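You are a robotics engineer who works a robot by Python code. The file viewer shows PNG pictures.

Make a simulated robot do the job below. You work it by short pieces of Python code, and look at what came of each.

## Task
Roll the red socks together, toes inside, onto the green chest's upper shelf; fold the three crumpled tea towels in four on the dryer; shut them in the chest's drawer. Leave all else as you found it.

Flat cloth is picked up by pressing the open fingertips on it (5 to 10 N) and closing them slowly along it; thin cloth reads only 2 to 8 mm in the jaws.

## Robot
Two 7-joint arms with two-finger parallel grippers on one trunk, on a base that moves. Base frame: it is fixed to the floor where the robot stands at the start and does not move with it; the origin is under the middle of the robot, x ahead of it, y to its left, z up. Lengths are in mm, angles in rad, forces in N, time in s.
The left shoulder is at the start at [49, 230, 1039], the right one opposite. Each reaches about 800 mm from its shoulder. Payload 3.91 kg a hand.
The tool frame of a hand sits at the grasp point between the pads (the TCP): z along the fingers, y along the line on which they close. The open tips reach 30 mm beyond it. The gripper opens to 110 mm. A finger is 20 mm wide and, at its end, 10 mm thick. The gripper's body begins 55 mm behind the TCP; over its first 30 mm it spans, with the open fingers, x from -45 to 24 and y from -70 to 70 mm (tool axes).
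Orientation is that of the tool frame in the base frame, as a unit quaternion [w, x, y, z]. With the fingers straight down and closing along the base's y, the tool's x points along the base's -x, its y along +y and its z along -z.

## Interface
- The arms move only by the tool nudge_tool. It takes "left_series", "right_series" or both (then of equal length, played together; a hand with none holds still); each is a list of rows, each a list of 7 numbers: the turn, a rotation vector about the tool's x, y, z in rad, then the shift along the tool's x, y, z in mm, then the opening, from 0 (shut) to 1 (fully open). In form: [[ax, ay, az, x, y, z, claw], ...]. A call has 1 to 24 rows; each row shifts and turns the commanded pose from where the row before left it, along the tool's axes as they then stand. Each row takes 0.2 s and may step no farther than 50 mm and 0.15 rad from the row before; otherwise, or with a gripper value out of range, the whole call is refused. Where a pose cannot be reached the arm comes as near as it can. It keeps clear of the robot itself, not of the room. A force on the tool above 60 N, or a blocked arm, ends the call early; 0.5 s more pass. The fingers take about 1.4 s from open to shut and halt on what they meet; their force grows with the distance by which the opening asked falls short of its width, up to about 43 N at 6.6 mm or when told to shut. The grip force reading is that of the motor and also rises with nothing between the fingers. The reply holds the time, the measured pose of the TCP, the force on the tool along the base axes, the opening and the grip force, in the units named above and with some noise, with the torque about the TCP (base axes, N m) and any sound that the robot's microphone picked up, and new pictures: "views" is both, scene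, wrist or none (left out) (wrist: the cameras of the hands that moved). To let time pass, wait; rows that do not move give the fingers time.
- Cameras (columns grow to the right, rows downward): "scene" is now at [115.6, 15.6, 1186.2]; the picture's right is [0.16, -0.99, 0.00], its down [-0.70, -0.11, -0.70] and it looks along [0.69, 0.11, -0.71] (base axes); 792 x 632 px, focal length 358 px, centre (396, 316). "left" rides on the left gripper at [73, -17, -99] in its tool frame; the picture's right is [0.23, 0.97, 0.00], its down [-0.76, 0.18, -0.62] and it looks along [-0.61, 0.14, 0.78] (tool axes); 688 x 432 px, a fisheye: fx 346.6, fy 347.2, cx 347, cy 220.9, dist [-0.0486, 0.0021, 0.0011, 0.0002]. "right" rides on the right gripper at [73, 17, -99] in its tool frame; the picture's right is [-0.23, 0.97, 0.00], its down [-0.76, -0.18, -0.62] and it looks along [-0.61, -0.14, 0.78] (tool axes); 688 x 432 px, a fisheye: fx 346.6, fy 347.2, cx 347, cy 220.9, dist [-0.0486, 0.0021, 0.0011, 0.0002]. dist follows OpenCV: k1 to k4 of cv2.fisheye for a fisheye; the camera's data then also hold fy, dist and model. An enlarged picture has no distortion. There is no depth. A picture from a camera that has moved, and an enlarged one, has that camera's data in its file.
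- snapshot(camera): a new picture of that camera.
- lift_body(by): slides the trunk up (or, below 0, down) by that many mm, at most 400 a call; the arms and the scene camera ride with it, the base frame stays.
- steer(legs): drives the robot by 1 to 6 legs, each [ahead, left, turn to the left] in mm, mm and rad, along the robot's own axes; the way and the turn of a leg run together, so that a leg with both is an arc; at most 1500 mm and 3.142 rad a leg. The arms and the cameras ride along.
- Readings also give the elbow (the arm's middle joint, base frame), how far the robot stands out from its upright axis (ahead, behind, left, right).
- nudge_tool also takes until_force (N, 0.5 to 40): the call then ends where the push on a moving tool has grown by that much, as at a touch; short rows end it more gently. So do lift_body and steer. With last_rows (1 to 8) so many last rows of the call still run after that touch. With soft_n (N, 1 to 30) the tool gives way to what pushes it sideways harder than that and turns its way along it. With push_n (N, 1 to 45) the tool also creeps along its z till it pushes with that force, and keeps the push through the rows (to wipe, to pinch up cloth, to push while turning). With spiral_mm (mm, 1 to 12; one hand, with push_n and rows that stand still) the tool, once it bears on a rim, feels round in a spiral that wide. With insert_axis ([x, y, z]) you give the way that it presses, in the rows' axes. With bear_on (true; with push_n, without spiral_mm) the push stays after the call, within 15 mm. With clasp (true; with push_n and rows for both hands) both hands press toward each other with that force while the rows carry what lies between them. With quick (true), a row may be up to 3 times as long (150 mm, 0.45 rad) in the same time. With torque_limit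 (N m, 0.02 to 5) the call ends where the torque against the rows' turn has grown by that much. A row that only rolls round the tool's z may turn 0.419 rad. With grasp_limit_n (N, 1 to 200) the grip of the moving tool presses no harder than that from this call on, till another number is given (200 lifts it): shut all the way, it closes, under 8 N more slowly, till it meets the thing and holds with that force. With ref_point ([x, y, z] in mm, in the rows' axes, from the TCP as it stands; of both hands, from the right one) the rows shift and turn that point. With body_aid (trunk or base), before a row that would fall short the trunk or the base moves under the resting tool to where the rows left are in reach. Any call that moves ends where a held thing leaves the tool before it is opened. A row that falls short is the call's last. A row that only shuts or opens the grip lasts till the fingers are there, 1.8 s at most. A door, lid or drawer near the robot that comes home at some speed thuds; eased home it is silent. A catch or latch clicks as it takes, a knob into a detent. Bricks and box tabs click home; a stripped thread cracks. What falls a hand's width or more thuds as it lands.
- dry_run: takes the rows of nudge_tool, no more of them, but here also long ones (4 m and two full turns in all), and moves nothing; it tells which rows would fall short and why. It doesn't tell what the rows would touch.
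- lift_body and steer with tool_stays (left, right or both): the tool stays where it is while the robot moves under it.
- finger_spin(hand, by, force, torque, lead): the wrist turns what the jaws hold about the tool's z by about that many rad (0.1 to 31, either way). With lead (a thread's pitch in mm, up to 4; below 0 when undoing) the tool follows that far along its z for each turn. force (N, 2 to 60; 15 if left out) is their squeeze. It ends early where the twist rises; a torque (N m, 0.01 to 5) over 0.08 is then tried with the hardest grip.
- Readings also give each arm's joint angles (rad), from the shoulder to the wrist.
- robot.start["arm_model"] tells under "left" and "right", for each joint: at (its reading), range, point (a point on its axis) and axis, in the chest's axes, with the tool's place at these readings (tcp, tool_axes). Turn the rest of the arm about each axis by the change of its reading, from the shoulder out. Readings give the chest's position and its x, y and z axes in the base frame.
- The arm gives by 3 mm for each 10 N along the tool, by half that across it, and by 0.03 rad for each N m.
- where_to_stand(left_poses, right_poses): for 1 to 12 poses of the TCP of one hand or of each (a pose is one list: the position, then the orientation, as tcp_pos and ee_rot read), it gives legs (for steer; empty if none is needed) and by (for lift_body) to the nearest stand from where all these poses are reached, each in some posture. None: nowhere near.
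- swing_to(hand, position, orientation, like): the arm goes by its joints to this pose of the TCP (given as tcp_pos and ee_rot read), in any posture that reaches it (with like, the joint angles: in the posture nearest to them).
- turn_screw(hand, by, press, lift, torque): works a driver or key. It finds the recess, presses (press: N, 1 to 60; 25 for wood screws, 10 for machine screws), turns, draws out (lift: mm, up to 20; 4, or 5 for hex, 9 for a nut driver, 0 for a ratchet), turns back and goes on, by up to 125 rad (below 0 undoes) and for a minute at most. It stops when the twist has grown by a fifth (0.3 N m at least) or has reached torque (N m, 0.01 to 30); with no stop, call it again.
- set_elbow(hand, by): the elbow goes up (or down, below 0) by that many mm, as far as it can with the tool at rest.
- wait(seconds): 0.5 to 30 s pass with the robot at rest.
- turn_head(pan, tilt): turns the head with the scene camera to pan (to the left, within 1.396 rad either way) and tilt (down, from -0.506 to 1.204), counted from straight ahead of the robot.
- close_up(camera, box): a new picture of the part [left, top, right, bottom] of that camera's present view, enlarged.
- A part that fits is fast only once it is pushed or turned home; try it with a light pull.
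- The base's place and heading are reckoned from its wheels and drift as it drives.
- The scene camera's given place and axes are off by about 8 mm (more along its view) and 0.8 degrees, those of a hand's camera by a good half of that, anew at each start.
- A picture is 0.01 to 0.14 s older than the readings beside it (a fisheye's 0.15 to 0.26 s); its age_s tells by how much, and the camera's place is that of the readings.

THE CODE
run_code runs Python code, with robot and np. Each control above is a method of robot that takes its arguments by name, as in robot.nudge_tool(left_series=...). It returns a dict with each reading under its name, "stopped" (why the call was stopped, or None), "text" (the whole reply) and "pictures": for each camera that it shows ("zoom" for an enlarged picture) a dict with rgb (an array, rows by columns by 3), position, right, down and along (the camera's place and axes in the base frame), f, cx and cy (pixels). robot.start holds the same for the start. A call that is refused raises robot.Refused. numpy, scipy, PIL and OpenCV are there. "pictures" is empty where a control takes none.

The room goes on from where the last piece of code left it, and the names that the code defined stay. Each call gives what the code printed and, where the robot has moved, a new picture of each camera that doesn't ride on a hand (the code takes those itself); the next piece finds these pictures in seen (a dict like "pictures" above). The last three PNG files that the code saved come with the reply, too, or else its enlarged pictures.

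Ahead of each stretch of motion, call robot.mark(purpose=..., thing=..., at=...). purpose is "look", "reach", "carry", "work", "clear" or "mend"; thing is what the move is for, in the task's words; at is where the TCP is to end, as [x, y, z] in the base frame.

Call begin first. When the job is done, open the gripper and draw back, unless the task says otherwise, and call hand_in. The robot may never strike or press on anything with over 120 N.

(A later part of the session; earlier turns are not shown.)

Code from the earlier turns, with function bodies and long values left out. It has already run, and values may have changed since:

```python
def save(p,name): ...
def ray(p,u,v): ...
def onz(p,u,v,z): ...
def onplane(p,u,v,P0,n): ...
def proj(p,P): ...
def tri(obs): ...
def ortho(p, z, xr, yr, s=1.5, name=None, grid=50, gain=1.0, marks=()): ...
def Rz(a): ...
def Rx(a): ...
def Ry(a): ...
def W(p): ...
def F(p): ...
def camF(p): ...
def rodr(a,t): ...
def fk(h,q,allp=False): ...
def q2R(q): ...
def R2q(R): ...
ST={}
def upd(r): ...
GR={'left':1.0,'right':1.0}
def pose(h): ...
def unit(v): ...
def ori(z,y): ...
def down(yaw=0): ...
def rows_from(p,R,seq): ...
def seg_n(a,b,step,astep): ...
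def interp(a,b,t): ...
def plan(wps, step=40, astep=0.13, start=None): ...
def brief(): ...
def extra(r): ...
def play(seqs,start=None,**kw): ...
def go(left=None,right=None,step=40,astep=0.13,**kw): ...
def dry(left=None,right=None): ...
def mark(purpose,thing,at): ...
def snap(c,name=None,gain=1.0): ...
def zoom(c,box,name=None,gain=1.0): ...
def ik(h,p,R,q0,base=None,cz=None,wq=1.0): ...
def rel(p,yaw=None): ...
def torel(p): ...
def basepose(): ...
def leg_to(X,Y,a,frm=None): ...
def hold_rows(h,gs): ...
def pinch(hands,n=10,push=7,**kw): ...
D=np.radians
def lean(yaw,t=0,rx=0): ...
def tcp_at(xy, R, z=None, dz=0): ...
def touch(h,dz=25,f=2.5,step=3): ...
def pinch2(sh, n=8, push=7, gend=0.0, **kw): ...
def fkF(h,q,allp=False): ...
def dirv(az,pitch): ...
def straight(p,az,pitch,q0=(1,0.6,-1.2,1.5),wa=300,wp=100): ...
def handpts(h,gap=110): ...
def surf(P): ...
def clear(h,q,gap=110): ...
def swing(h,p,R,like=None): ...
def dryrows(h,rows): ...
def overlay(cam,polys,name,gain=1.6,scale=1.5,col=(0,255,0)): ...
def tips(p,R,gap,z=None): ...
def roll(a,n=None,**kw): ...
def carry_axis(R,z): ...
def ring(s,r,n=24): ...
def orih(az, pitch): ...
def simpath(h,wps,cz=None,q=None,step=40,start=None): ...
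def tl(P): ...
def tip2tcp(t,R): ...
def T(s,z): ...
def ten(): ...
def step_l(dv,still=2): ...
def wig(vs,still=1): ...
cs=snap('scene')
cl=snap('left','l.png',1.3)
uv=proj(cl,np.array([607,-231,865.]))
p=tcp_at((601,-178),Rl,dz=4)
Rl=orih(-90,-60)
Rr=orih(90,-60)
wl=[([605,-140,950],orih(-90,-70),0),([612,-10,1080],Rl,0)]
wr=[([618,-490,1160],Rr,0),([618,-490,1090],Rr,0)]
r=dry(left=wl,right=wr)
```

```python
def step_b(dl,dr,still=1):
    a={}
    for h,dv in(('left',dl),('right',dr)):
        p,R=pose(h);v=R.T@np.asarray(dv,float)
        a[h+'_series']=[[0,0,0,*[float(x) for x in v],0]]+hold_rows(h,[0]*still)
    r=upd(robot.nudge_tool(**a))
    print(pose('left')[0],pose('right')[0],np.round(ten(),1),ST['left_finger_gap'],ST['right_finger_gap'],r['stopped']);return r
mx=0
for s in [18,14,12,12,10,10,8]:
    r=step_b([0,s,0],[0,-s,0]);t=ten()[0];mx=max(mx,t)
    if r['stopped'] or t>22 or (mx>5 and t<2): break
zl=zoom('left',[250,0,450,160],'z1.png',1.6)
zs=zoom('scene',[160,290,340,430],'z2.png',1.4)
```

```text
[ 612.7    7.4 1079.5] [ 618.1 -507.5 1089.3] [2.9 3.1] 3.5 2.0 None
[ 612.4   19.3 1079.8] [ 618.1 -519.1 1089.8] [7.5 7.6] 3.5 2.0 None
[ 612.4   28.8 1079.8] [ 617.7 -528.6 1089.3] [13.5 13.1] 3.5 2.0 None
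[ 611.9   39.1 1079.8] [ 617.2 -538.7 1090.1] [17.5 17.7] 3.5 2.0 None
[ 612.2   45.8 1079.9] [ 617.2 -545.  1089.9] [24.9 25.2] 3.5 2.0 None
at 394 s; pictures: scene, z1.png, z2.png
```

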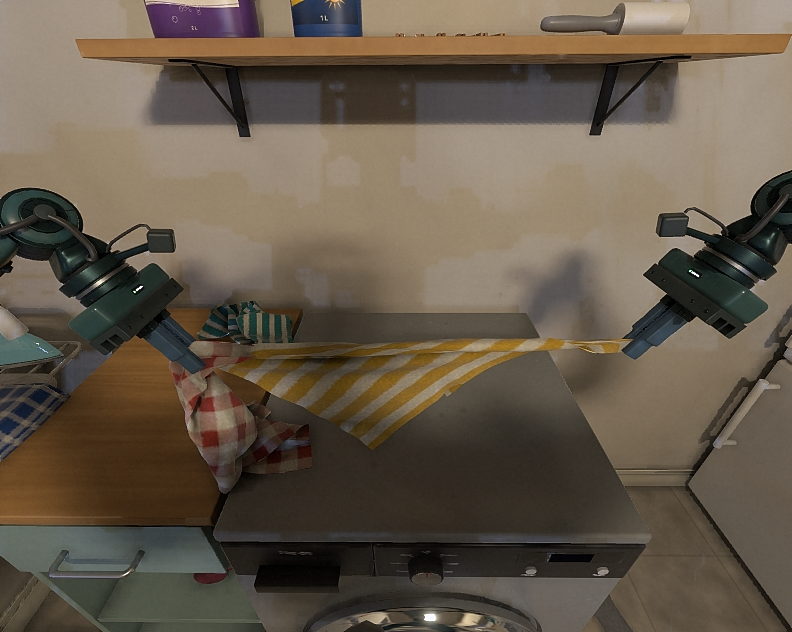

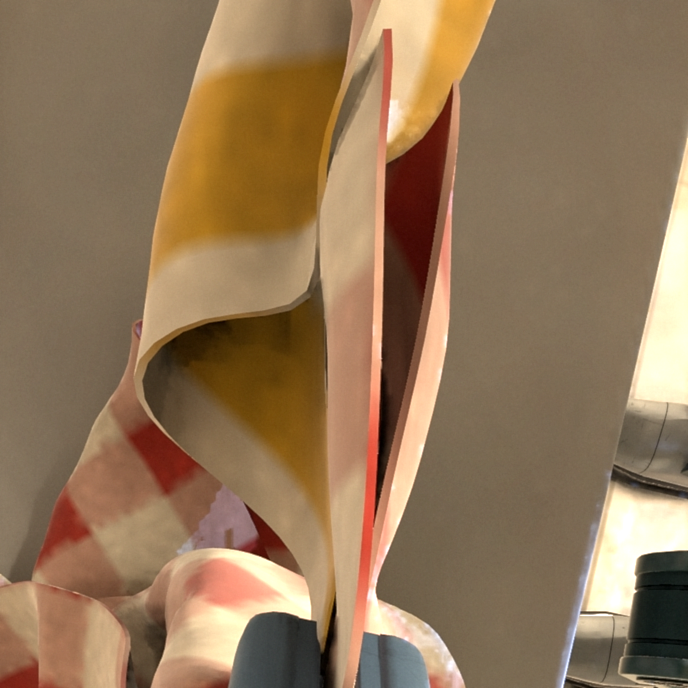

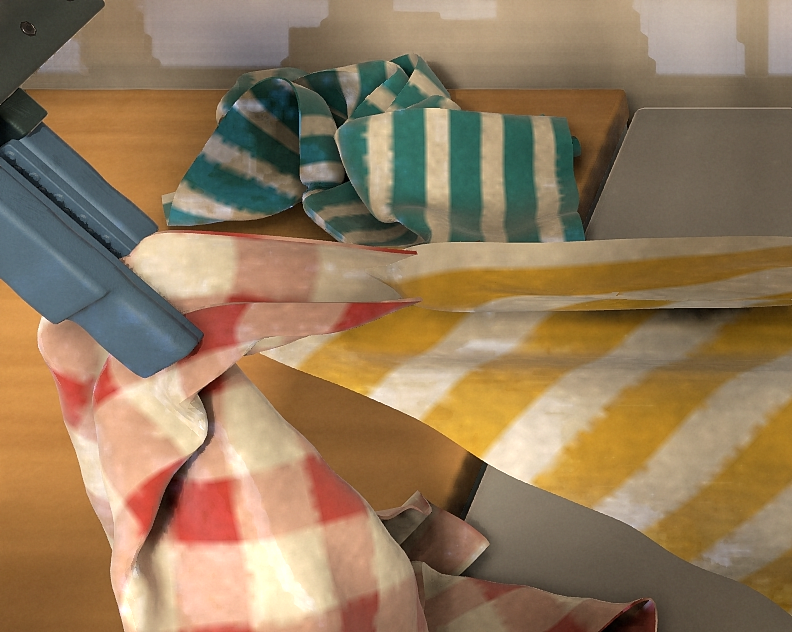

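```python
wl=[([630,40,1110],orih(-85,-55),0),([760,110,1200],orih(-55,-40),0),([815,20,1050],orih(-45,-42),0),([820,-85,960],orih(-50,-45),0),([765,-155,900],orih(-60,-55),0)]
wr=[([617,-470,1110],orih(90,-60),0),([630,-330,1170],orih(90,-60),0),([630,-390,1170],orih(90,-62),0),([620,-430,1170],orih(90,-65),0),([610,-450,1170],orih(90,-65),0)]
r=dry(left=wl,right=wr)
for o in simpath('left',wl): print(o[0].round(),o[1].round(2),round(o[2],1),o[4].round(),o[5].round())
```

```text
every row is in reach
[ 630.   40. 1110.] [ 1.9  1.1 -1.8  1.6 -0.9  1.3 -1.1] 0.0 [ 346.  269. 1241.] [ 621.  149. 1266.]
[ 656.   54. 1128.] [ 1.9  1.1 -1.8  1.5 -0.9  1.3 -1. ] 0.0 [ 350.  267. 1243.] [ 632.  168. 1278.]
[ 682.   68. 1146.] [ 1.9  1.  -1.8  1.4 -0.8  1.3 -1. ] 0.0 [ 356.  262. 1246.] [ 643.  186. 1289.]
[ 708.   82. 1164.] [ 1.9  1.  -1.8  1.2 -0.8  1.3 -1. ] 0.0 [ 363.  257. 1249.] [ 654.  203. 1301.]
[ 734.   96. 1182.] [ 1.9  1.  -1.7  1.1 -0.8  1.2 -0.9] 0.0 [ 372.  249. 1253.] [ 665.  217. 1312.]
[ 760.  110. 1200.] [ 1.9  0.9 -1.7  1.  -0.8  1.2 -0.9] 0.0 [ 383.  239. 1257.] [ 677.  229. 1322.]
[ 771.   92. 1170.] [ 1.9  0.9 -1.8  1.1 -0.8  1.1 -0.9] 0.0 [ 388.  237. 1249.] [ 684.  208. 1293.]
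[ 782.   74. 1140.] [ 1.8  0.9 -1.8  1.1 -0.8  1.  -0.8] 0.0 [ 395.  232. 1241.] [ 692.  186. 1264.]
[ 793.   56. 1110.] [ 1.8  0.8 -1.8  1.1 -0.8  0.9 -0.8] 0.0 [ 405.  225. 1233.] [ 699.  164. 1235.]
[ 804.   38. 1080.] [ 1.7  0.8 -1.8  1.1 -0.9  0.8 -0.8] 0.0 [ 416.  215. 1224.] [ 707.  142. 1206.]
[ 815.   20. 1050.] [ 1.7  0.8 -1.9  1.1 -0.9  0.7 -0.7] 0.0 [ 428.  202. 1214.] [ 715.  120. 1177.]
[ 816.   -6. 1028.] [ 1.7  0.7 -1.9  1.1 -0.9  0.7 -0.7] 0.0 [ 439.  189. 1207.] [ 720.   95. 1157.]
[ 818.  -32. 1005.] [ 1.6  0.6 -1.9  1.1 -0.9  0.6 -0.7] 0.0 [ 449.  173. 1198.] [ 724.   69. 1136.]
[819. -59. 982.] [ 1.6  0.6 -1.9  1.1 -0.9  0.6 -0.7] 0.0 [ 460.  156. 1188.] [ 729.   44. 1115.]
[820. -85. 960.] [ 1.5  0.5 -1.9  1.  -0.9  0.6 -0.7] 0.0 [ 469.  136. 1176.] [ 734.   18. 1094.]
[ 802. -108.  940.] [ 1.5  0.5 -1.9  1.  -0.9  0.6 -0.7] 0.0 [ 473.  126. 1176.] [ 726.   -7. 1082.]
[ 783. -132.  920.] [ 1.5  0.4 -2.   1.1 -1.   0.6 -0.6] 0.0 [ 478.  114. 1175.] [ 718.  -33. 1069.]
[ 765. -155.  900.] [ 1.5  0.4 -2.   1.1 -1.   0.6 -0.6] 0.0 [ 483.   98. 1172.] [ 711.  -61. 1056.]
at 394 s; pictures: scene
```

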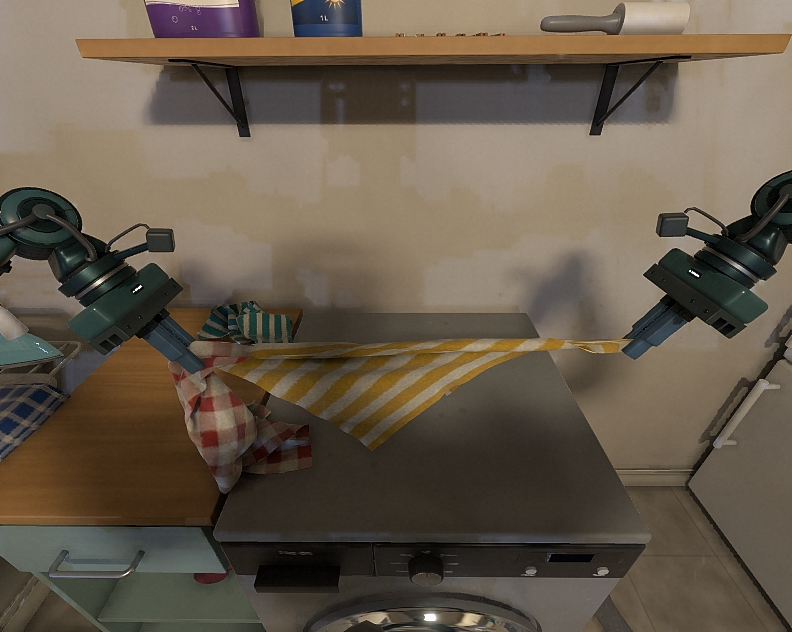

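```python
mark('carry','red tea towel, aside on the dryer',[765,-155,900])
go(left=wl,right=wr,step=35)
brief()
cs=snap('scene');cl=snap('left','l.png',1.3);zs=zoom('scene',[180,250,620,520],'z2.png',1.4)
```

```text
> left joints allow a turn about the tool's z of: [2.443, -4.014]
  > right joints allow a turn about the tool's z of: [4.014, -2.094]
  > stops so far: 1
left p [ 767.3 -139.8  896.5] z [0.29, -0.48, -0.83] y [-0.86, -0.51, -0.01] F [0.7 0.7 2.6] gap 3.5 gf 42.5 q [1.53, 0.37, -2.0, 1.04, -1.03, 0.63, -0.61]
right p [ 612.5 -459.4 1167.8] z [0.0, 0.41, -0.91] y [1.0, -0.02, -0.01] F [ 0.9  0.1 -0.1] gap 2.0 gf 28.3 q [1.76, 0.93, -1.36, 1.53, -1.13, 1.67, -0.85]
t 399.1 base [ 133.9 -220.2] -0.011 chest z 1190.3 stopped None
at 399 s; pictures: scene, l.png, z2.png
```

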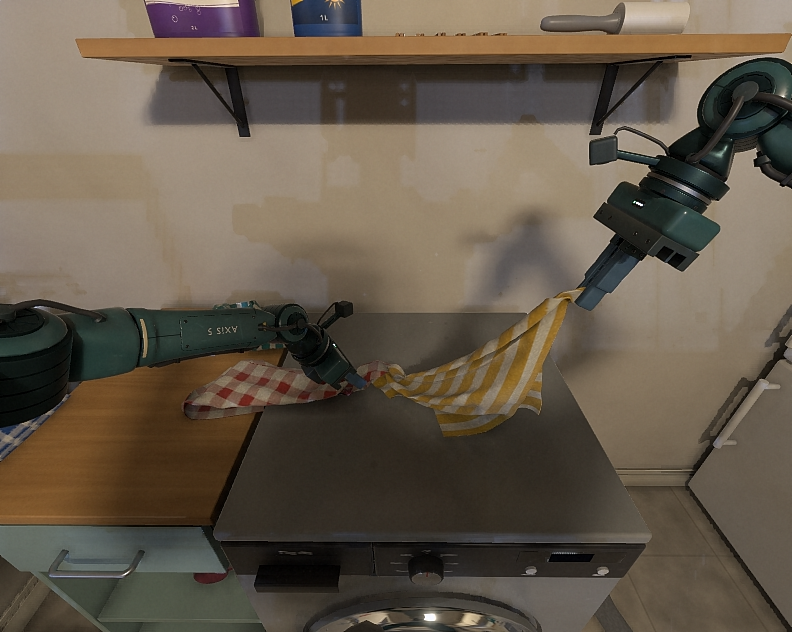

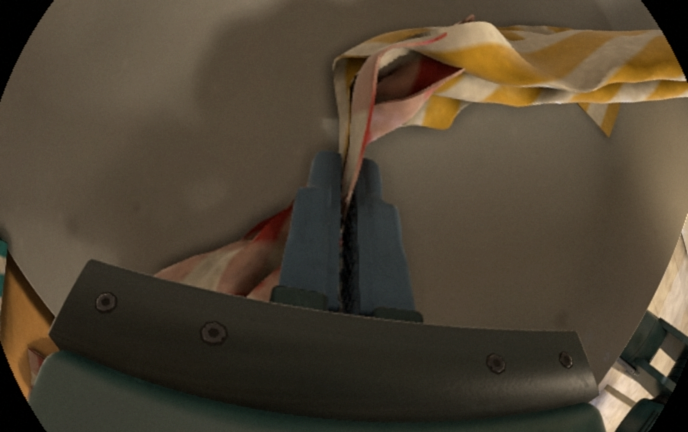

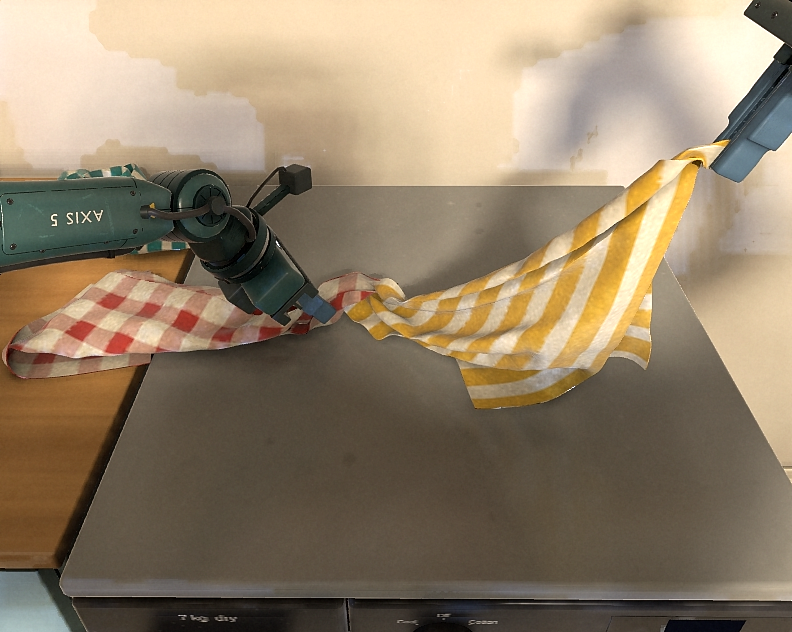

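```python
pl,Rl=pose('left')
mark('clear','red tea towel',[735,-140,960])
go(left=[(pl+[0,0,2],Rl,0.2),(pl+[0,0,4],Rl,0.36),(pl-Rl[:,2]*30+[0,0,10],Rl,0.4),([715,-140,975],orih(-75,-70),0.4)],
   right=[([625,-459,1150],None,0),([640,-459,1125],None,0),([660,-459,1090],None,0),([690,-455,1050],orih(85,-65),0)],step=30)
mark('reach','second corner of the yellow tea towel',[665,-300,960])
r=upd(robot.steer(legs=[leg_to(134,-320,-0.011)]));extra(r)
r=upd(robot.turn_head(pan=0,tilt=0.9))
brief()
cs=snap('scene');ortho(cs,853,(480,950),(-620,300),1.2,'o.png',gain=1.3)
```

```text
> left joints allow a turn about the tool's z of: [2.443, -3.84]
  > right joints allow a turn about the tool's z of: [4.363, -1.92]
  > stops so far: 1
  > stops so far: 1
left p [ 713.9 -239.8  974.7] z [0.08, -0.33, -0.94] y [-0.97, -0.26, 0.0] F [ 0.3 -0.1  0.1] gap 44.1 gf 0.1 q [1.77, 0.38, -2.06, 1.22, -1.02, 0.97, -0.66]
right p [ 689.1 -556.2 1050. ] z [0.04, 0.42, -0.91] y [1.0, -0.09, -0.0] F [0.7 0.2 0. ] gap 2.0 gf 28.1 q [1.55, 0.79, -1.42, 1.28, -1.26, 1.46, -1.0]
t 404.3 base [ 131.8 -317.9] -0.008 chest z 1190.9 stopped None
at 404 s; pictures: scene, o.png
```

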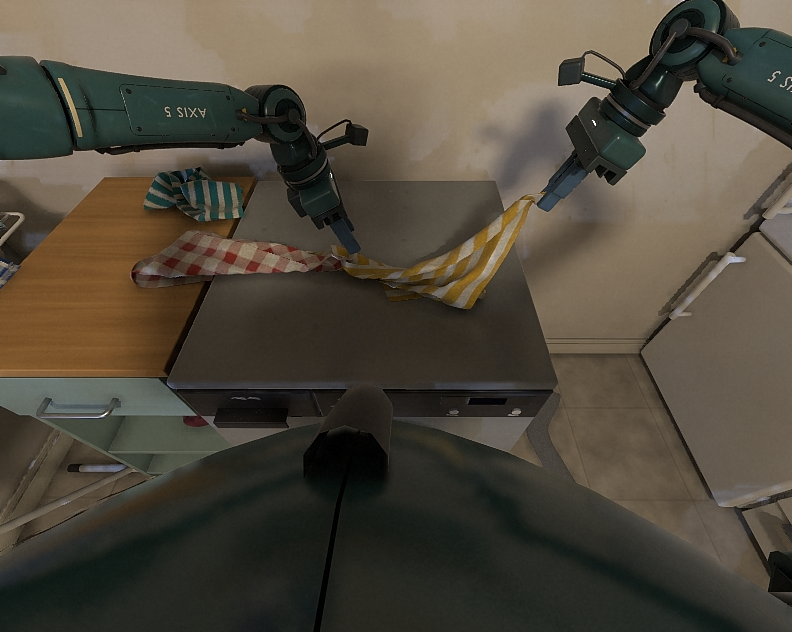

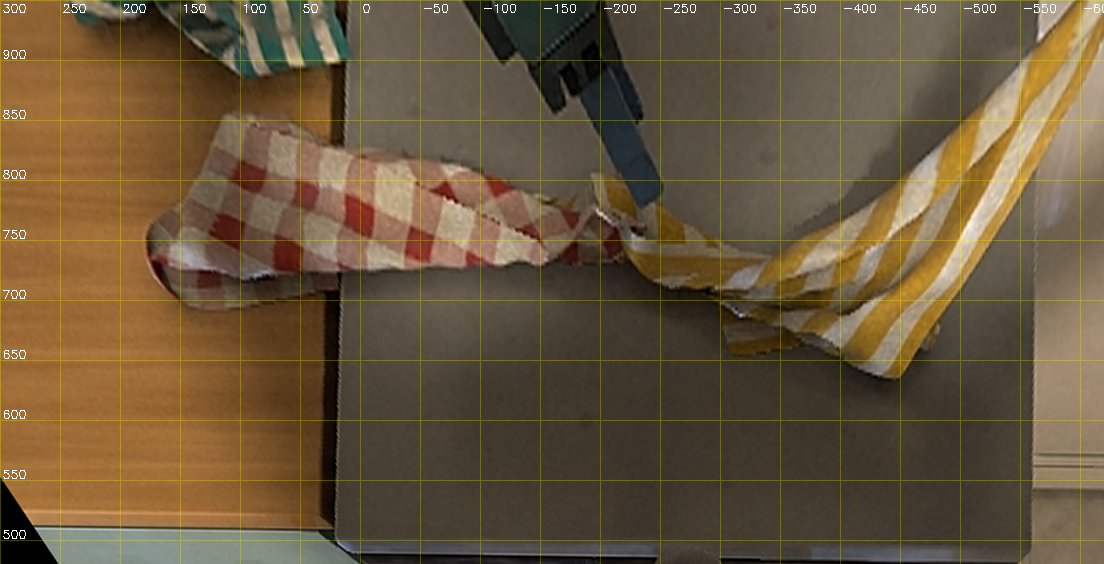

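```python
Rl=lean(90,8)
wl=[([660,-300,965],Rl,0.5)]
wr=[([745,-520,1130],orih(60,-60),0)]
r=dry(left=wl,right=wr)
if r['text'].startswith('every'): go(left=wl,right=wr,step=25)
brief()
cs=snap('scene');cl=snap('left','l.png',1.3);ortho(cl,853,(580,800),(-450,-180),3,'o.png',gain=1.4,grid=25)
```

```text
every row is in reach
  > left joints allow a turn about the tool's z of: [2.443, -3.84]
  > right joints allow a turn about the tool's z of: [3.665, -2.443]
  > stops so far: 1
left p [ 659.8 -299.8  965.3] z [0.0, -0.14, -0.99] y [-1.0, -0.0, -0.0] F [0.3 0.1 0.1] gap 56.0 gf 0.0 q [1.82, 0.19, -2.1, 1.29, -1.1, 1.08, -0.63]
right p [ 745.1 -520.  1130. ] z [0.25, 0.43, -0.87] y [0.87, -0.5, 0.0] F [0.9 0.5 0.2] gap 2.0 gf 29.0 q [1.68, 0.66, -1.4, 1.16, -1.32, 1.37, -0.55]
t 405.9 base [ 131.8 -317.9] -0.008 chest z 1190.9 stopped None
at 406 s; pictures: scene, l.png, o.png
```

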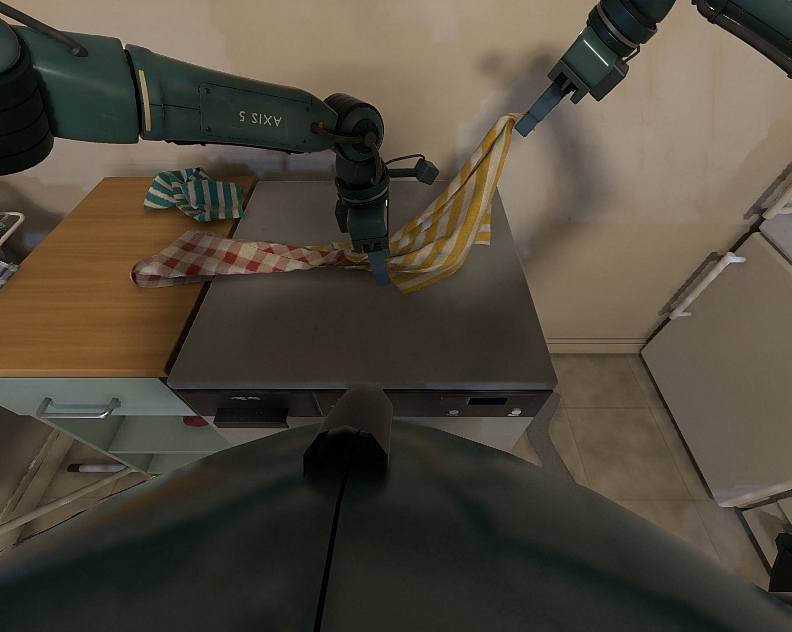

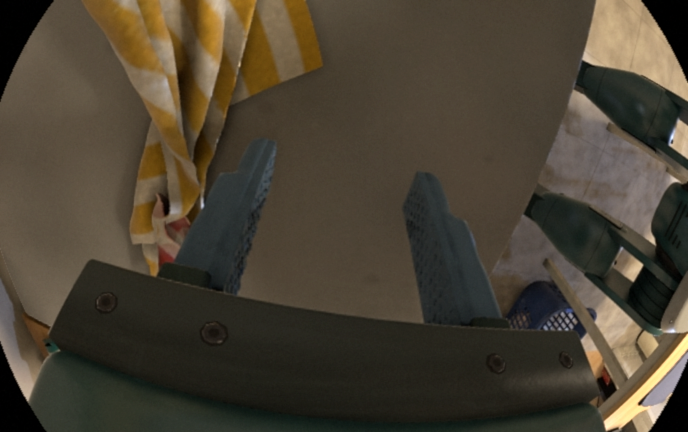

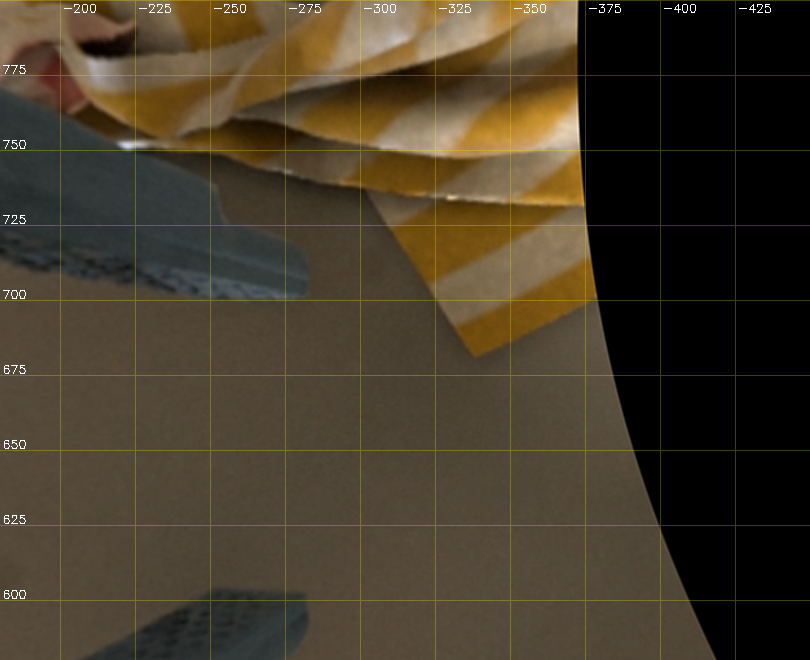

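```python
c=onz(cl,322,67,853);c2=onz(cs,407,293,853);print(c,c2,tri([(cl,322,67),(cs,407,293)]))
def edge_pinch_pose(c,az_edge,side,along=18,inside=32,gap=40,tilt=0,flip=False,z=None):
    # c: corner; az_edge: azimuth of the hem from the corner; side=+1: cloth lies to the left of the hem
    e=np.array([np.cos(D(az_edge)),np.sin(D(az_edge))]);n=side*np.array([-e[1],e[0]])
    xy=np.array(c[:2])+e*along+n*(inside-gap/2)
    R=lean(az_edge+(0 if flip else 180),tilt)
    s=int(np.sign(R[:2,1]@n))
    return tcp_at(xy,R,z),R,s
p,R,s=edge_pinch_pose(c,-62,+1,along=13,inside=32,gap=40,tilt=28);print(p,s,R.round(2))
wl=[(p+[0,0,35],R,40/110),(p+[0,0,8],R,40/110)]
r=dry(left=wl)
if r['text'].startswith('every'):
    mark('reach','second corner of the yellow tea towel',p)
    go(left=wl,step=25)
brief()
cl=snap('left','l.png',1.3)
```

```text
[ 680.9 -337.1  853. ] [ 672.1 -342.1  853. ] (array([ 680.6, -339.5,  844.5]), [3.1525065328582853, 3.152506532858249])
[ 694.7 -337.6  882.7] -1 [[ 0.4 -0.9  0.2]
 [-0.8 -0.5 -0.4]
 [ 0.5  0.  -0.9]]
every row is in reach
  > left joints allow a turn about the tool's z of: [2.793, -3.491]
  > stops so far: 1
left p [ 694.6 -337.7  890.7] z [0.21, -0.41, -0.89] y [-0.88, -0.47, 0.0] F [0.4 0.2 0.2] gap 40.0 gf 0.0 q [1.65, 0.18, -2.17, 1.25, -1.18, 0.57, -0.18]
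right p [ 744.9 -519.8 1129.7] z [0.25, 0.43, -0.87] y [0.87, -0.5, 0.0] F [1.1 0.5 0. ] gap 2.0 gf 29.1 q [1.67, 0.66, -1.4, 1.16, -1.32, 1.37, -0.55]
t 408.9 base [ 131.8 -317.9] -0.008 chest z 1191.4 stopped None
at 409 s; pictures: scene, l.png
```

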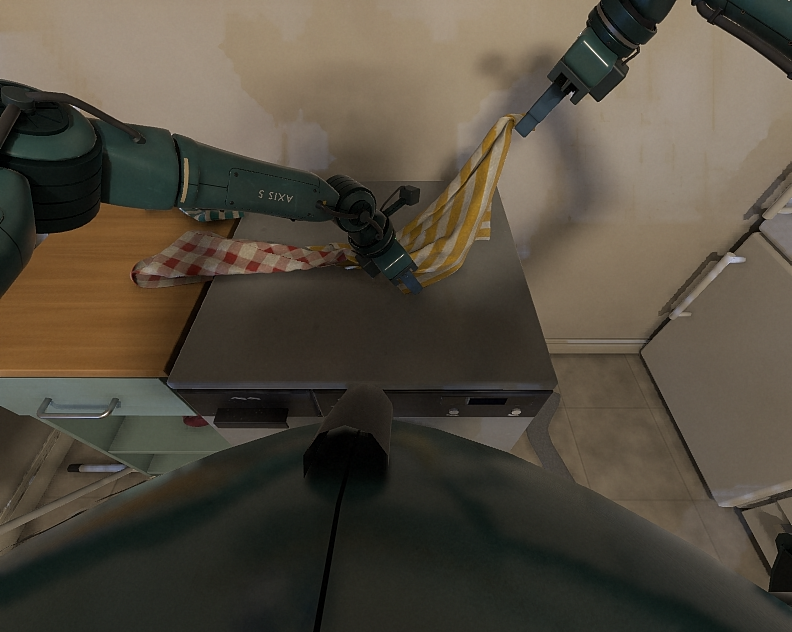

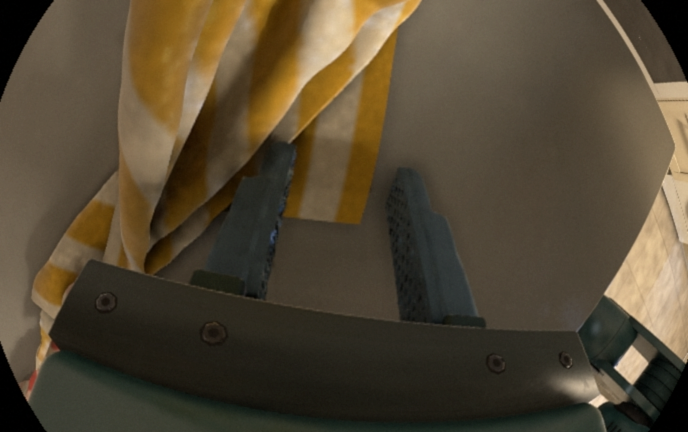

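```python
touch('left',dz=14,f=2.5)
pinch2({'left':s},n=7,push=7)
print(ST['left_finger_gap'],ST['left_grip_force'])
pl,Rl=pose('left')
mark('work','yellow tea towel, spread by two corners',[660,-280,930])
go(left=[(pl+[-12,15,25],Rl,0),([660,-290,935],lean(108,28),0)],step=25)
brief()
cl=snap('left','l.png',1.3)
```

```text
> left joints allow a turn about the tool's z of: [2.793, -3.491]
  > stops so far: 1
  > stopped in row 4 (left hand): the force on the tool changed by as much as was asked; the commanded pose now lies on the row's line, as far along as the tool got
STOPPED stopped in row 4 (left hand): the force on the tool changed by as much as was asked; the commanded pose now lies on the row's line, as far along as the tool got
touch left [ 695.3 -338.   884.7] [0.4 0.1 0.7]
  > left joints allow a turn about the tool's z of: [2.793, -3.665]
  > stops so far: 1
2.3 43.1
  > left joints allow a turn about the tool's z of: [2.618, -3.84]
  > stops so far: 1
left p [ 660.  -289.5  931.7] z [0.15, -0.45, -0.88] y [-0.95, -0.31, -0.0] F [ 0.5 -0.5  0.1] gap 2.3 gf 42.9 q [1.74, 0.4, -2.12, 1.5, -1.18, 0.64, -0.36]
right p [ 745.  -520.  1129.6] z [0.25, 0.43, -0.87] y [0.87, -0.5, 0.0] F [ 1.1  0.1 -0.1] gap 2.0 gf 28.7 q [1.67, 0.66, -1.4, 1.16, -1.32, 1.37, -0.55]
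t 413.7 base [ 131.8 -317.9] -0.008 chest z 1191.3 stopped None
at 414 s; pictures: scene, l.png
```

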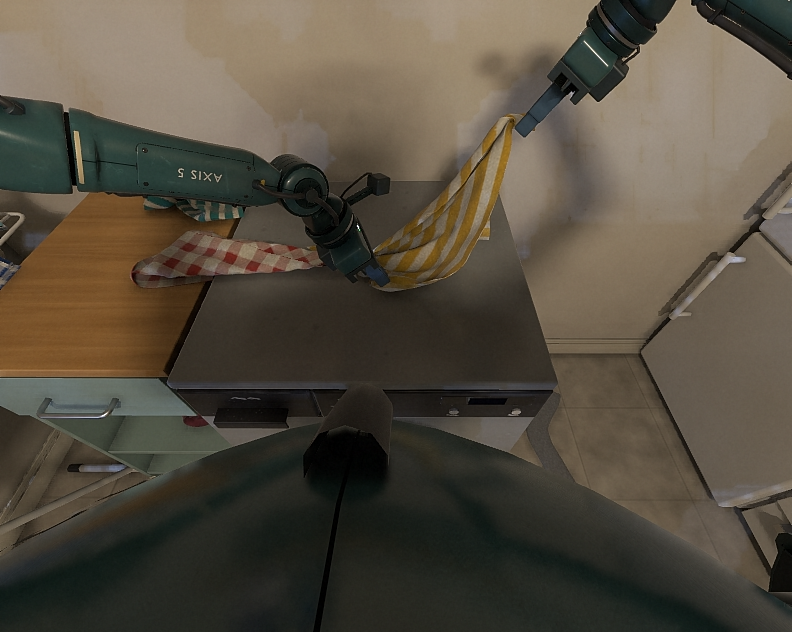

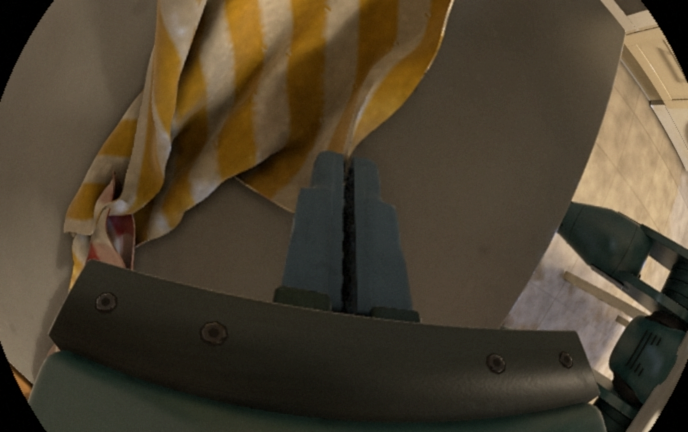

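```python
RL=lean(90,20);RR=lean(-90,0)
wl=[([665,-220,1030],lean(100,25),0),([700,-160,1190],RL,0)]
wr=[([720,-530,1140],lean(-105,15),0),([700,-535,1190],RR,0)]
r=dry(left=wl,right=wr)
if r['text'].startswith('every'):
    mark('work','yellow tea towel, spread by two corners',[700,-160,1190])
    go(left=wl,right=wr,step=35)
upd(robot.wait(seconds=0.6))
F0={h:np.array(F(ST[h+'_ft_force'])) for h in('left','right')}
brief()
cl=snap('left','l.png',1.3);zs=zoom('scene',[200,20,620,350],'z2.png',1.3)
```

```text
every row is in reach
  > left joints allow a turn about the tool's z of: [2.094, -4.189]
  > right joints allow a turn about the tool's z of: [4.014, -1.92]
  > stops so far: 1
left p [ 699.2 -160.4 1189.9] z [-0.0, -0.34, -0.94] y [-1.0, 0.0, 0.0] F [ 0.7 -0.3 -0.1] gap 2.3 gf 43.3 q [2.05, 0.5, -1.87, 1.07, -0.89, 1.54, -1.01]
right p [ 699.9 -534.5 1190.5] z [0.0, 0.0, -1.0] y [1.0, -0.0, 0.0] F [ 0.1  0.3 -0.4] gap 2.0 gf 28.9 q [1.9, 0.46, -1.53, 1.0, -1.42, 1.88, -1.01]
t 417.8 base [ 131.8 -317.9] -0.008 chest z 1191.9 stopped None
at 418 s; pictures: scene, l.png, z2.png
```

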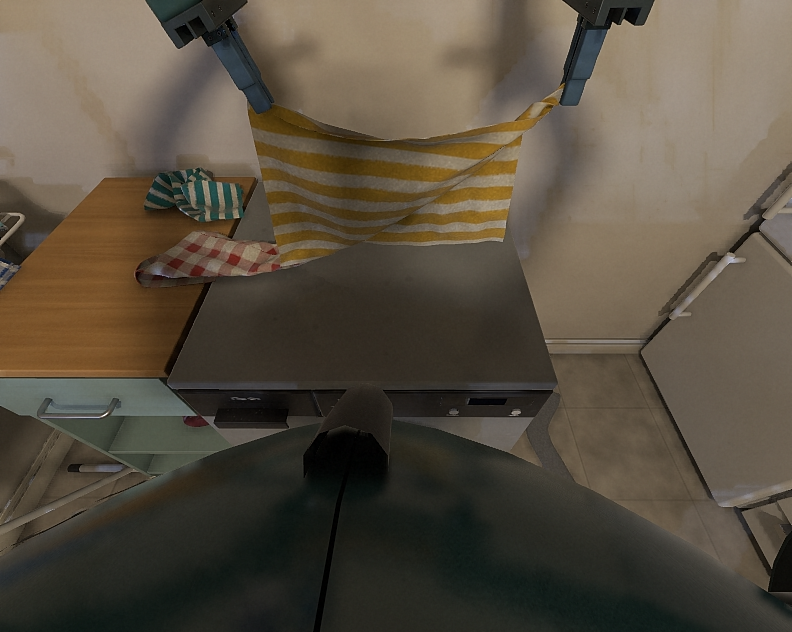

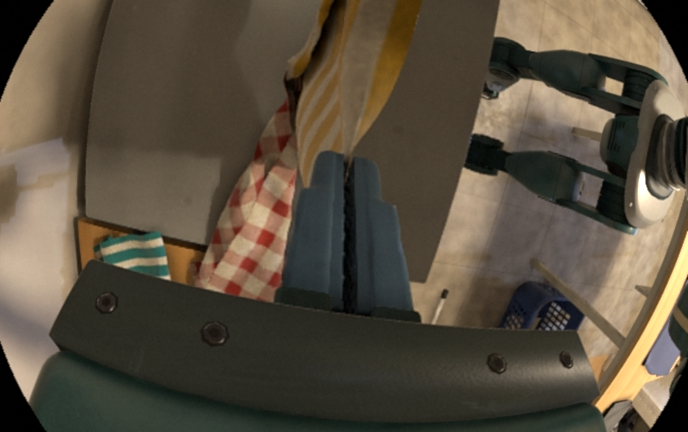

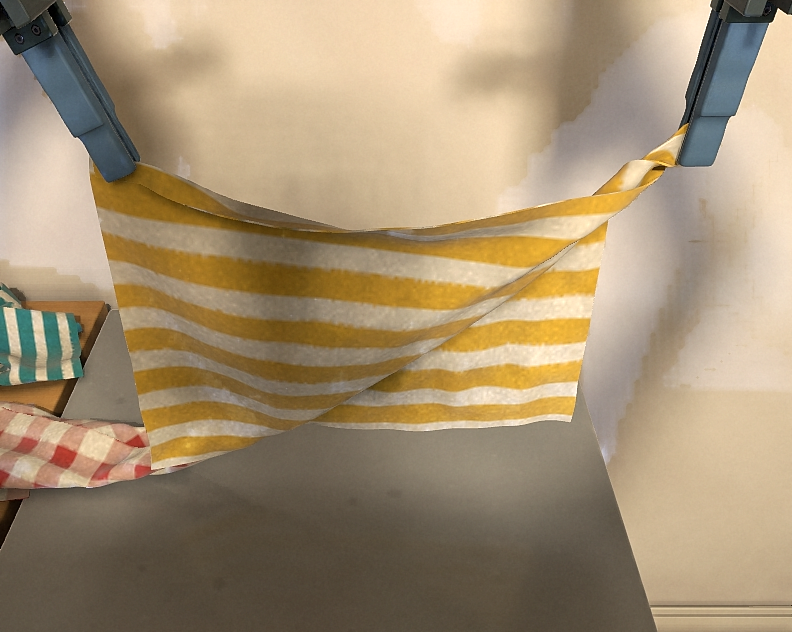

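```python
zs=zoom('scene',[480,60,600,160],'z2.png',1.2)
cr=snap('right','r.png',1.3);zr=zoom('right',[230,0,450,220],'z1.png',1.4)
```

```text
at 419 s; pictures: z2.png, r.png, z1.png
```

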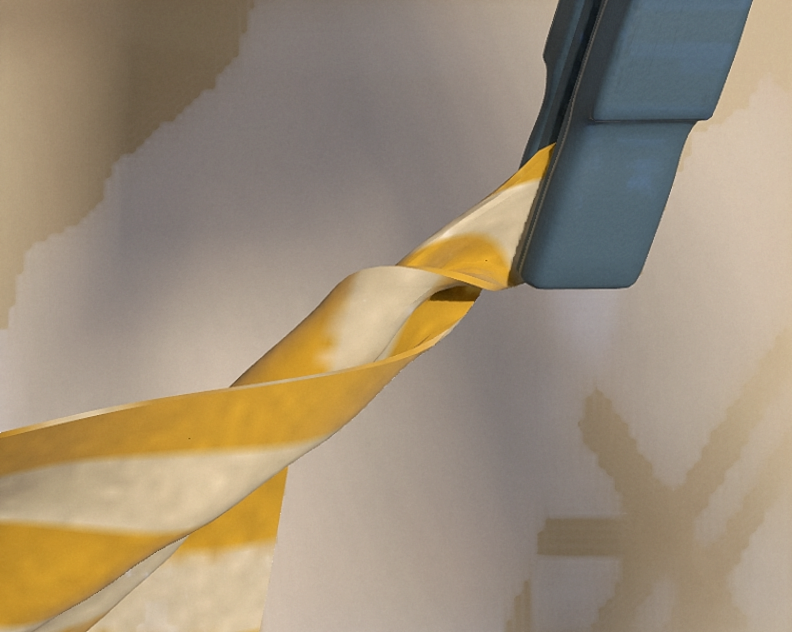

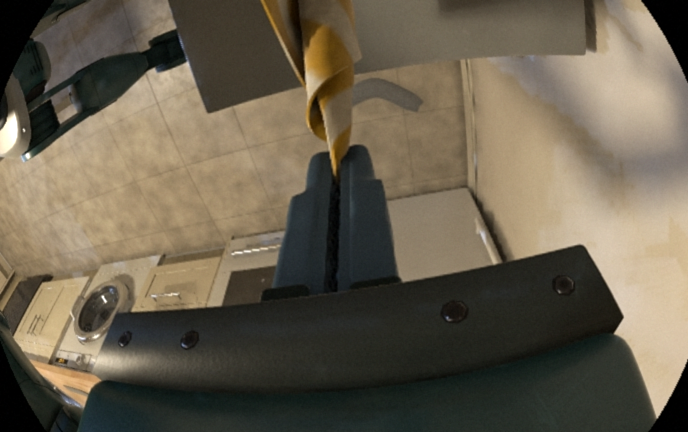

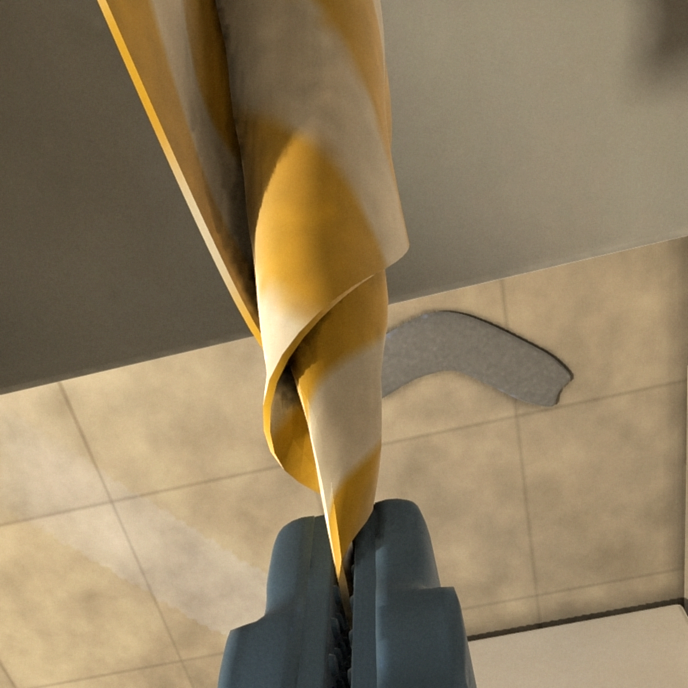

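```python
def rolled(R,a): return R@Rz(D(a))
Rb=orih(70,-38)
wl=[([720,-145,1190],lean(100,25),0),([745,-135,1190],lean(110,30),0),([770,-130,1185],lean(120,35),0),([790,-130,1180],lean(125,38),0)]
wr=[([720,-540,1190],rolled(orih(80,-45),20),0),([745,-535,1190],rolled(Rb,95),0),([770,-530,1185],rolled(Rb,170),0),([790,-530,1180],rolled(Rb,240),0)]
r=dry(left=wl,right=wr)
for o in simpath('right',wr)[::4]: print(o[0].round(),o[1].round(2),round(o[2],1),o[4].round(),o[5].round())
if r['text'].startswith('every'):
    mark('mend','twisted corner of the yellow tea towel',[790,-530,1180])
    go(left=wl,right=wr,step=35,astep=0.145)
    upd(robot.wait(seconds=0.5))
brief()
zs=zoom('scene',[200,20,620,350],'z2.png',1.3);zs=zoom('scene',[450,40,590,160],'z3.png',1.3)
```

```text
every row is in reach
[ 702. -535. 1190.] [ 1.9  0.5 -1.5  1.  -1.4  1.9 -0.9] 0.0 [ 449. -679. 1279.] [ 703. -554. 1380.]
[ 712. -538. 1190.] [ 1.8  0.6 -1.4  1.  -1.2  1.7 -0.8] 0.0 [ 438. -712. 1249.] [ 706. -628. 1357.]
[ 722. -540. 1190.] [ 1.7  0.7 -1.3  1.1 -1.   1.5 -0.5] 0.0 [ 423. -740. 1220.] [ 698. -674. 1322.]
[ 730. -538. 1190.] [ 1.7  0.7 -1.3  1.1 -1.   1.4 -0.1] 0.0 [ 421. -743. 1220.] [ 699. -678. 1314.]
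[ 739. -536. 1190.] [ 1.7  0.8 -1.4  1.1 -0.9  1.3  0.4] 0.0 [ 417. -747. 1222.] [ 696. -678. 1309.]
[ 747. -535. 1190.] [ 1.7  0.8 -1.4  1.1 -0.9  1.3  0.9] 0.0 [ 415. -748. 1227.] [ 696. -675. 1307.]
[ 756. -533. 1188.] [ 1.7  0.7 -1.5  1.  -0.8  1.2  1.3] 0.0 [ 421. -741. 1233.] [ 705. -673. 1305.]
[ 765. -531. 1186.] [ 1.8  0.7 -1.5  1.  -0.8  1.2  1.7] 0.0 [ 426. -732. 1240.] [ 714. -672. 1303.]
[ 774. -530. 1184.] [ 1.8  0.7 -1.6  0.9 -0.7  1.2  2.2] 0.0 [ 432. -723. 1245.] [ 723. -671. 1301.]
[ 782. -530. 1182.] [ 1.8  0.6 -1.7  0.8 -0.7  1.2  2.6] 0.0 [ 437. -713. 1250.] [ 731. -671. 1299.]
[ 790. -530. 1180.] [ 1.9  0.6 -2.   0.8 -0.3  1.2  3. ] 0.0 [ 440. -696. 1277.] [ 739. -671. 1297.]
  > left joints allow a turn about the tool's z of: [2.269, -4.014]
  > right joints allow a turn about the tool's z of: [2.269, -3.84]
  > stops so far: 1
  > left joints allow a turn about the tool's z of: [2.443, -3.84]
  > right joints allow a turn about the tool's z of: [0.0, -6.109]
  > stops so far: 1
left p [ 790.2 -130.1 1180.3] z [0.35, -0.5, -0.79] y [-0.82, -0.58, 0.0] F [0.3 0.1 0.2] gap 2.3 gf 43.0 q [1.96, 0.56, -1.88, 0.96, -0.87, 1.13, -0.64]
right p [ 790.  -530.3 1179.6] z [0.27, 0.74, -0.62] y [-0.29, 0.67, 0.68] F [1.3 0.2 0.2] gap 2.0 gf 29.1 q [1.85, 0.55, -1.84, 0.72, -0.5, 1.26, 3.02]
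t 427.4 base [ 131.8 -317.9] -0.008 chest z 1191.1 stopped None
at 427 s; pictures: scene, z2.png, z3.png
```

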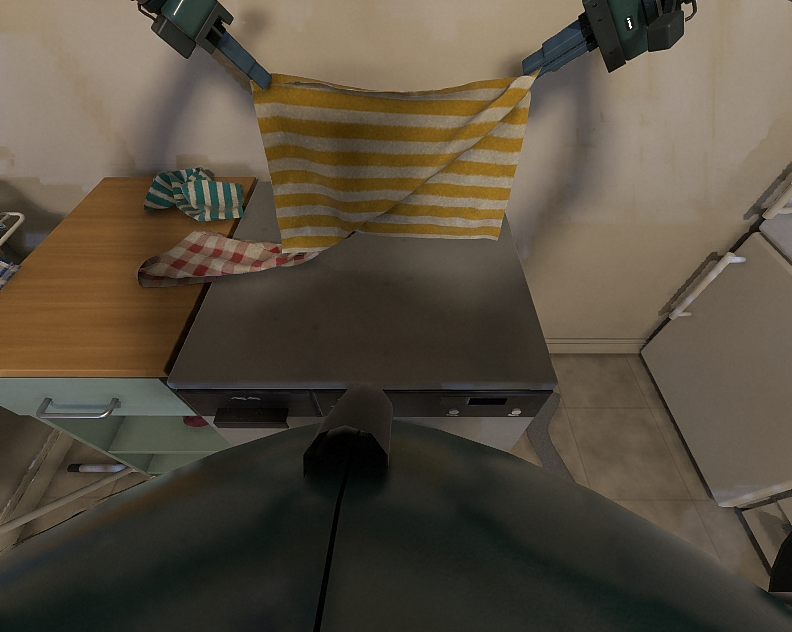

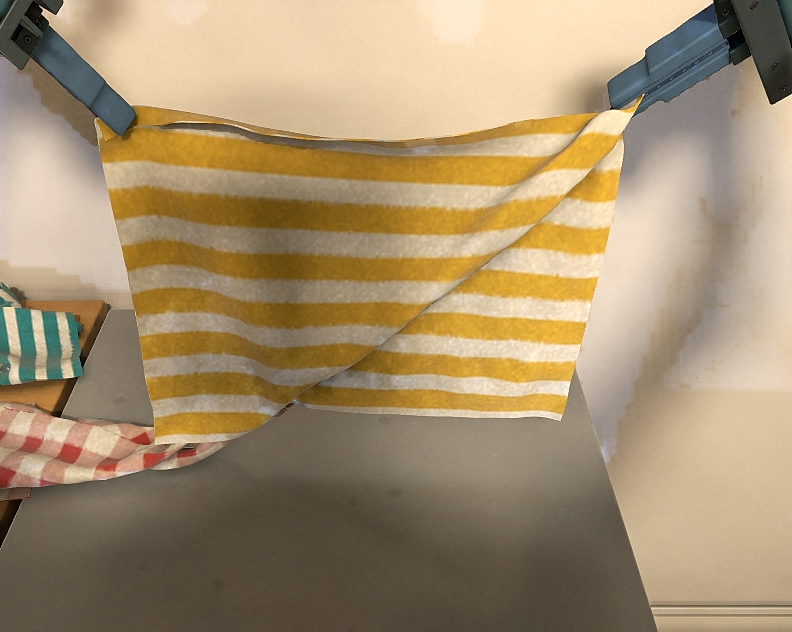

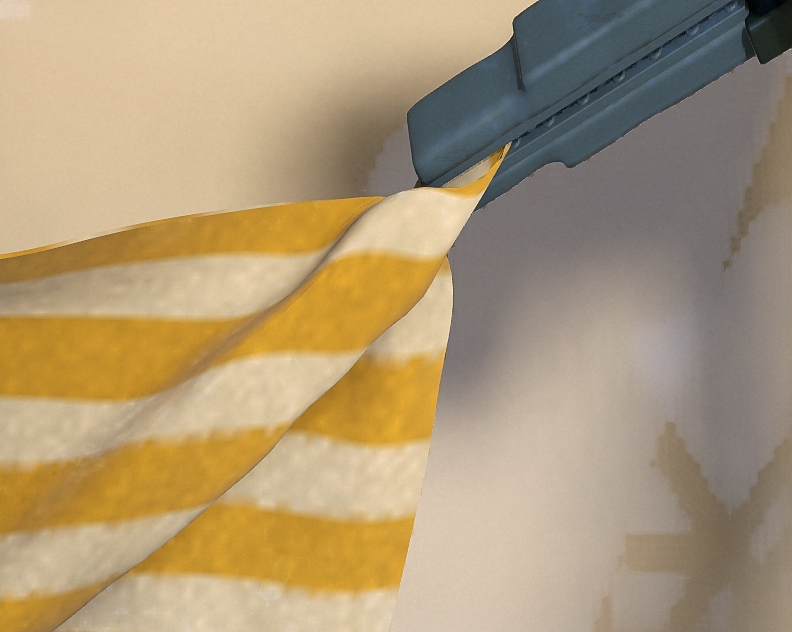

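```python
Rr2=rolled(orih(65,-42),245)
wl=[([770,-125,1135],lean(122,36),0),([650,-120,1010],lean(105,28),0),([525,-120,900],lean(90,20),0)]
wr=[([770,-532,1135],rolled(Rb,238),0),([645,-535,1010],rolled(orih(68,-40),240),0),([505,-537,893],Rr2,0)]
r=dry(left=wl,right=wr)
for o in simpath('right',wr)[::3]: print(o[0].round(),o[1].round(2),round(o[2],1),o[4].round(),o[5].round())
P=handpts('right',30);P=np.array(P);Q=P@Rr2.T+[505,-537,893];print(Q[:,2].min(),Q[Q[:,2].argsort()[:6]].round())
```

```text
every row is in reach
[ 780. -531. 1157.] [ 1.9  0.6 -2.   0.9 -0.4  1.1  3. ] 0.0 [ 432. -715. 1266.] [ 729. -672. 1275.]
[ 720. -533. 1085.] [ 1.9  0.8 -2.1  1.3 -0.5  0.9  3. ] 0.0 [ 388. -770. 1256.] [ 667. -672. 1204.]
[ 645. -535. 1010.] [ 1.9  1.  -2.3  1.7 -0.5  0.6  3. ] 0.0 [ 346. -806. 1244.] [ 590. -670. 1132.]
[ 561. -536.  940.] [ 2.   1.1 -2.5  2.  -0.6  0.3  3. ] 0.0 [ 311. -827. 1231.] [ 503. -667. 1065.]
852.9474675099318 [[ 508. -534.  853.]
 [ 527. -536.  859.]
 [ 474. -623.  874.]
 [ 502. -497.  887.]
 [ 521. -500.  893.]
 [ 539. -632.  895.]]
at 427 s; pictures: scene
```

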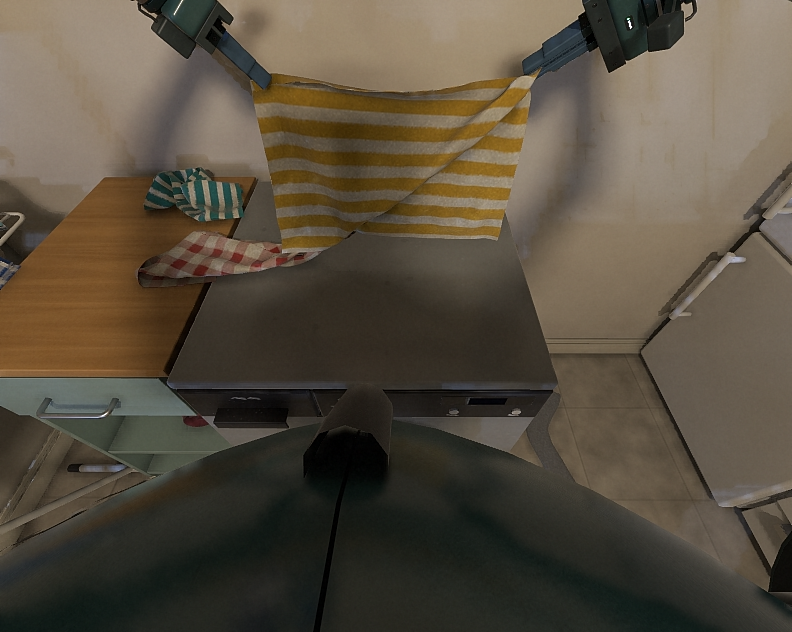

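```python
Rr2=rolled(orih(85,-55),205)
wl=[([775,-125,1140],lean(122,36),0),([655,-120,1012],lean(105,28),0),([528,-120,900],lean(90,20),0)]
wr=[([775,-532,1140],rolled(orih(72,-40),232),0),([650,-533,1012],rolled(orih(80,-48),218),0),([512,-533,897],Rr2,0)]
r=dry(left=wl,right=wr)
for o in simpath('right',wr)[::3]: print(o[0].round(),o[1].round(2),round(o[2],1))
if r['text'].startswith('every'):
    mark('work','yellow tea towel, laid flat',[528,-120,900])
    go(left=wl,right=wr,step=28)
brief()
cs=snap('scene');ortho(cs,853,(440,950),(-620,300),1.2,'o.png',gain=1.3);zs=zoom('scene',[470,300,590,420],'z3.png',1.5)
```

```text
every row is in reach
[ 783. -531. 1160.] [ 1.8  0.6 -1.9  0.8 -0.5  1.2  3. ] 0.0
[ 725. -532. 1089.] [ 1.8  0.8 -1.9  1.2 -0.6  1.1  2.8] 0.0
[ 650. -533. 1012.] [ 1.8  1.  -2.   1.6 -0.8  0.9  2.7] 0.0
[ 567. -533.  943.] [ 1.7  1.1 -2.1  1.9 -1.   0.8  2.6] 0.0
  > left joints allow a turn about the tool's z of: [2.269, -3.84]
  > right joints allow a turn about the tool's z of: [0.524, -5.585]
  > stops so far: 1
left p [ 527.1 -121.9  898.8] z [0.0, -0.35, -0.94] y [-1.0, 0.0, -0.01] F [ 0.2 -6.6  0.2] gap 2.3 gf 42.9 q [1.76, 0.99, -2.2, 2.0, -1.42, 0.81, -0.71]
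right p [ 511.1 -528.7  897.1] z [0.05, 0.58, -0.81] y [-0.87, 0.43, 0.25] F [1.6 6.6 0.5] gap 2.0 gf 28.4 q [1.65, 1.17, -2.15, 2.0, -1.17, 0.66, 2.56]
t 431.3 base [ 131.8 -317.9] -0.008 chest z 1190.8 stopped None
at 431 s; pictures: scene, o.png, z3.png
```

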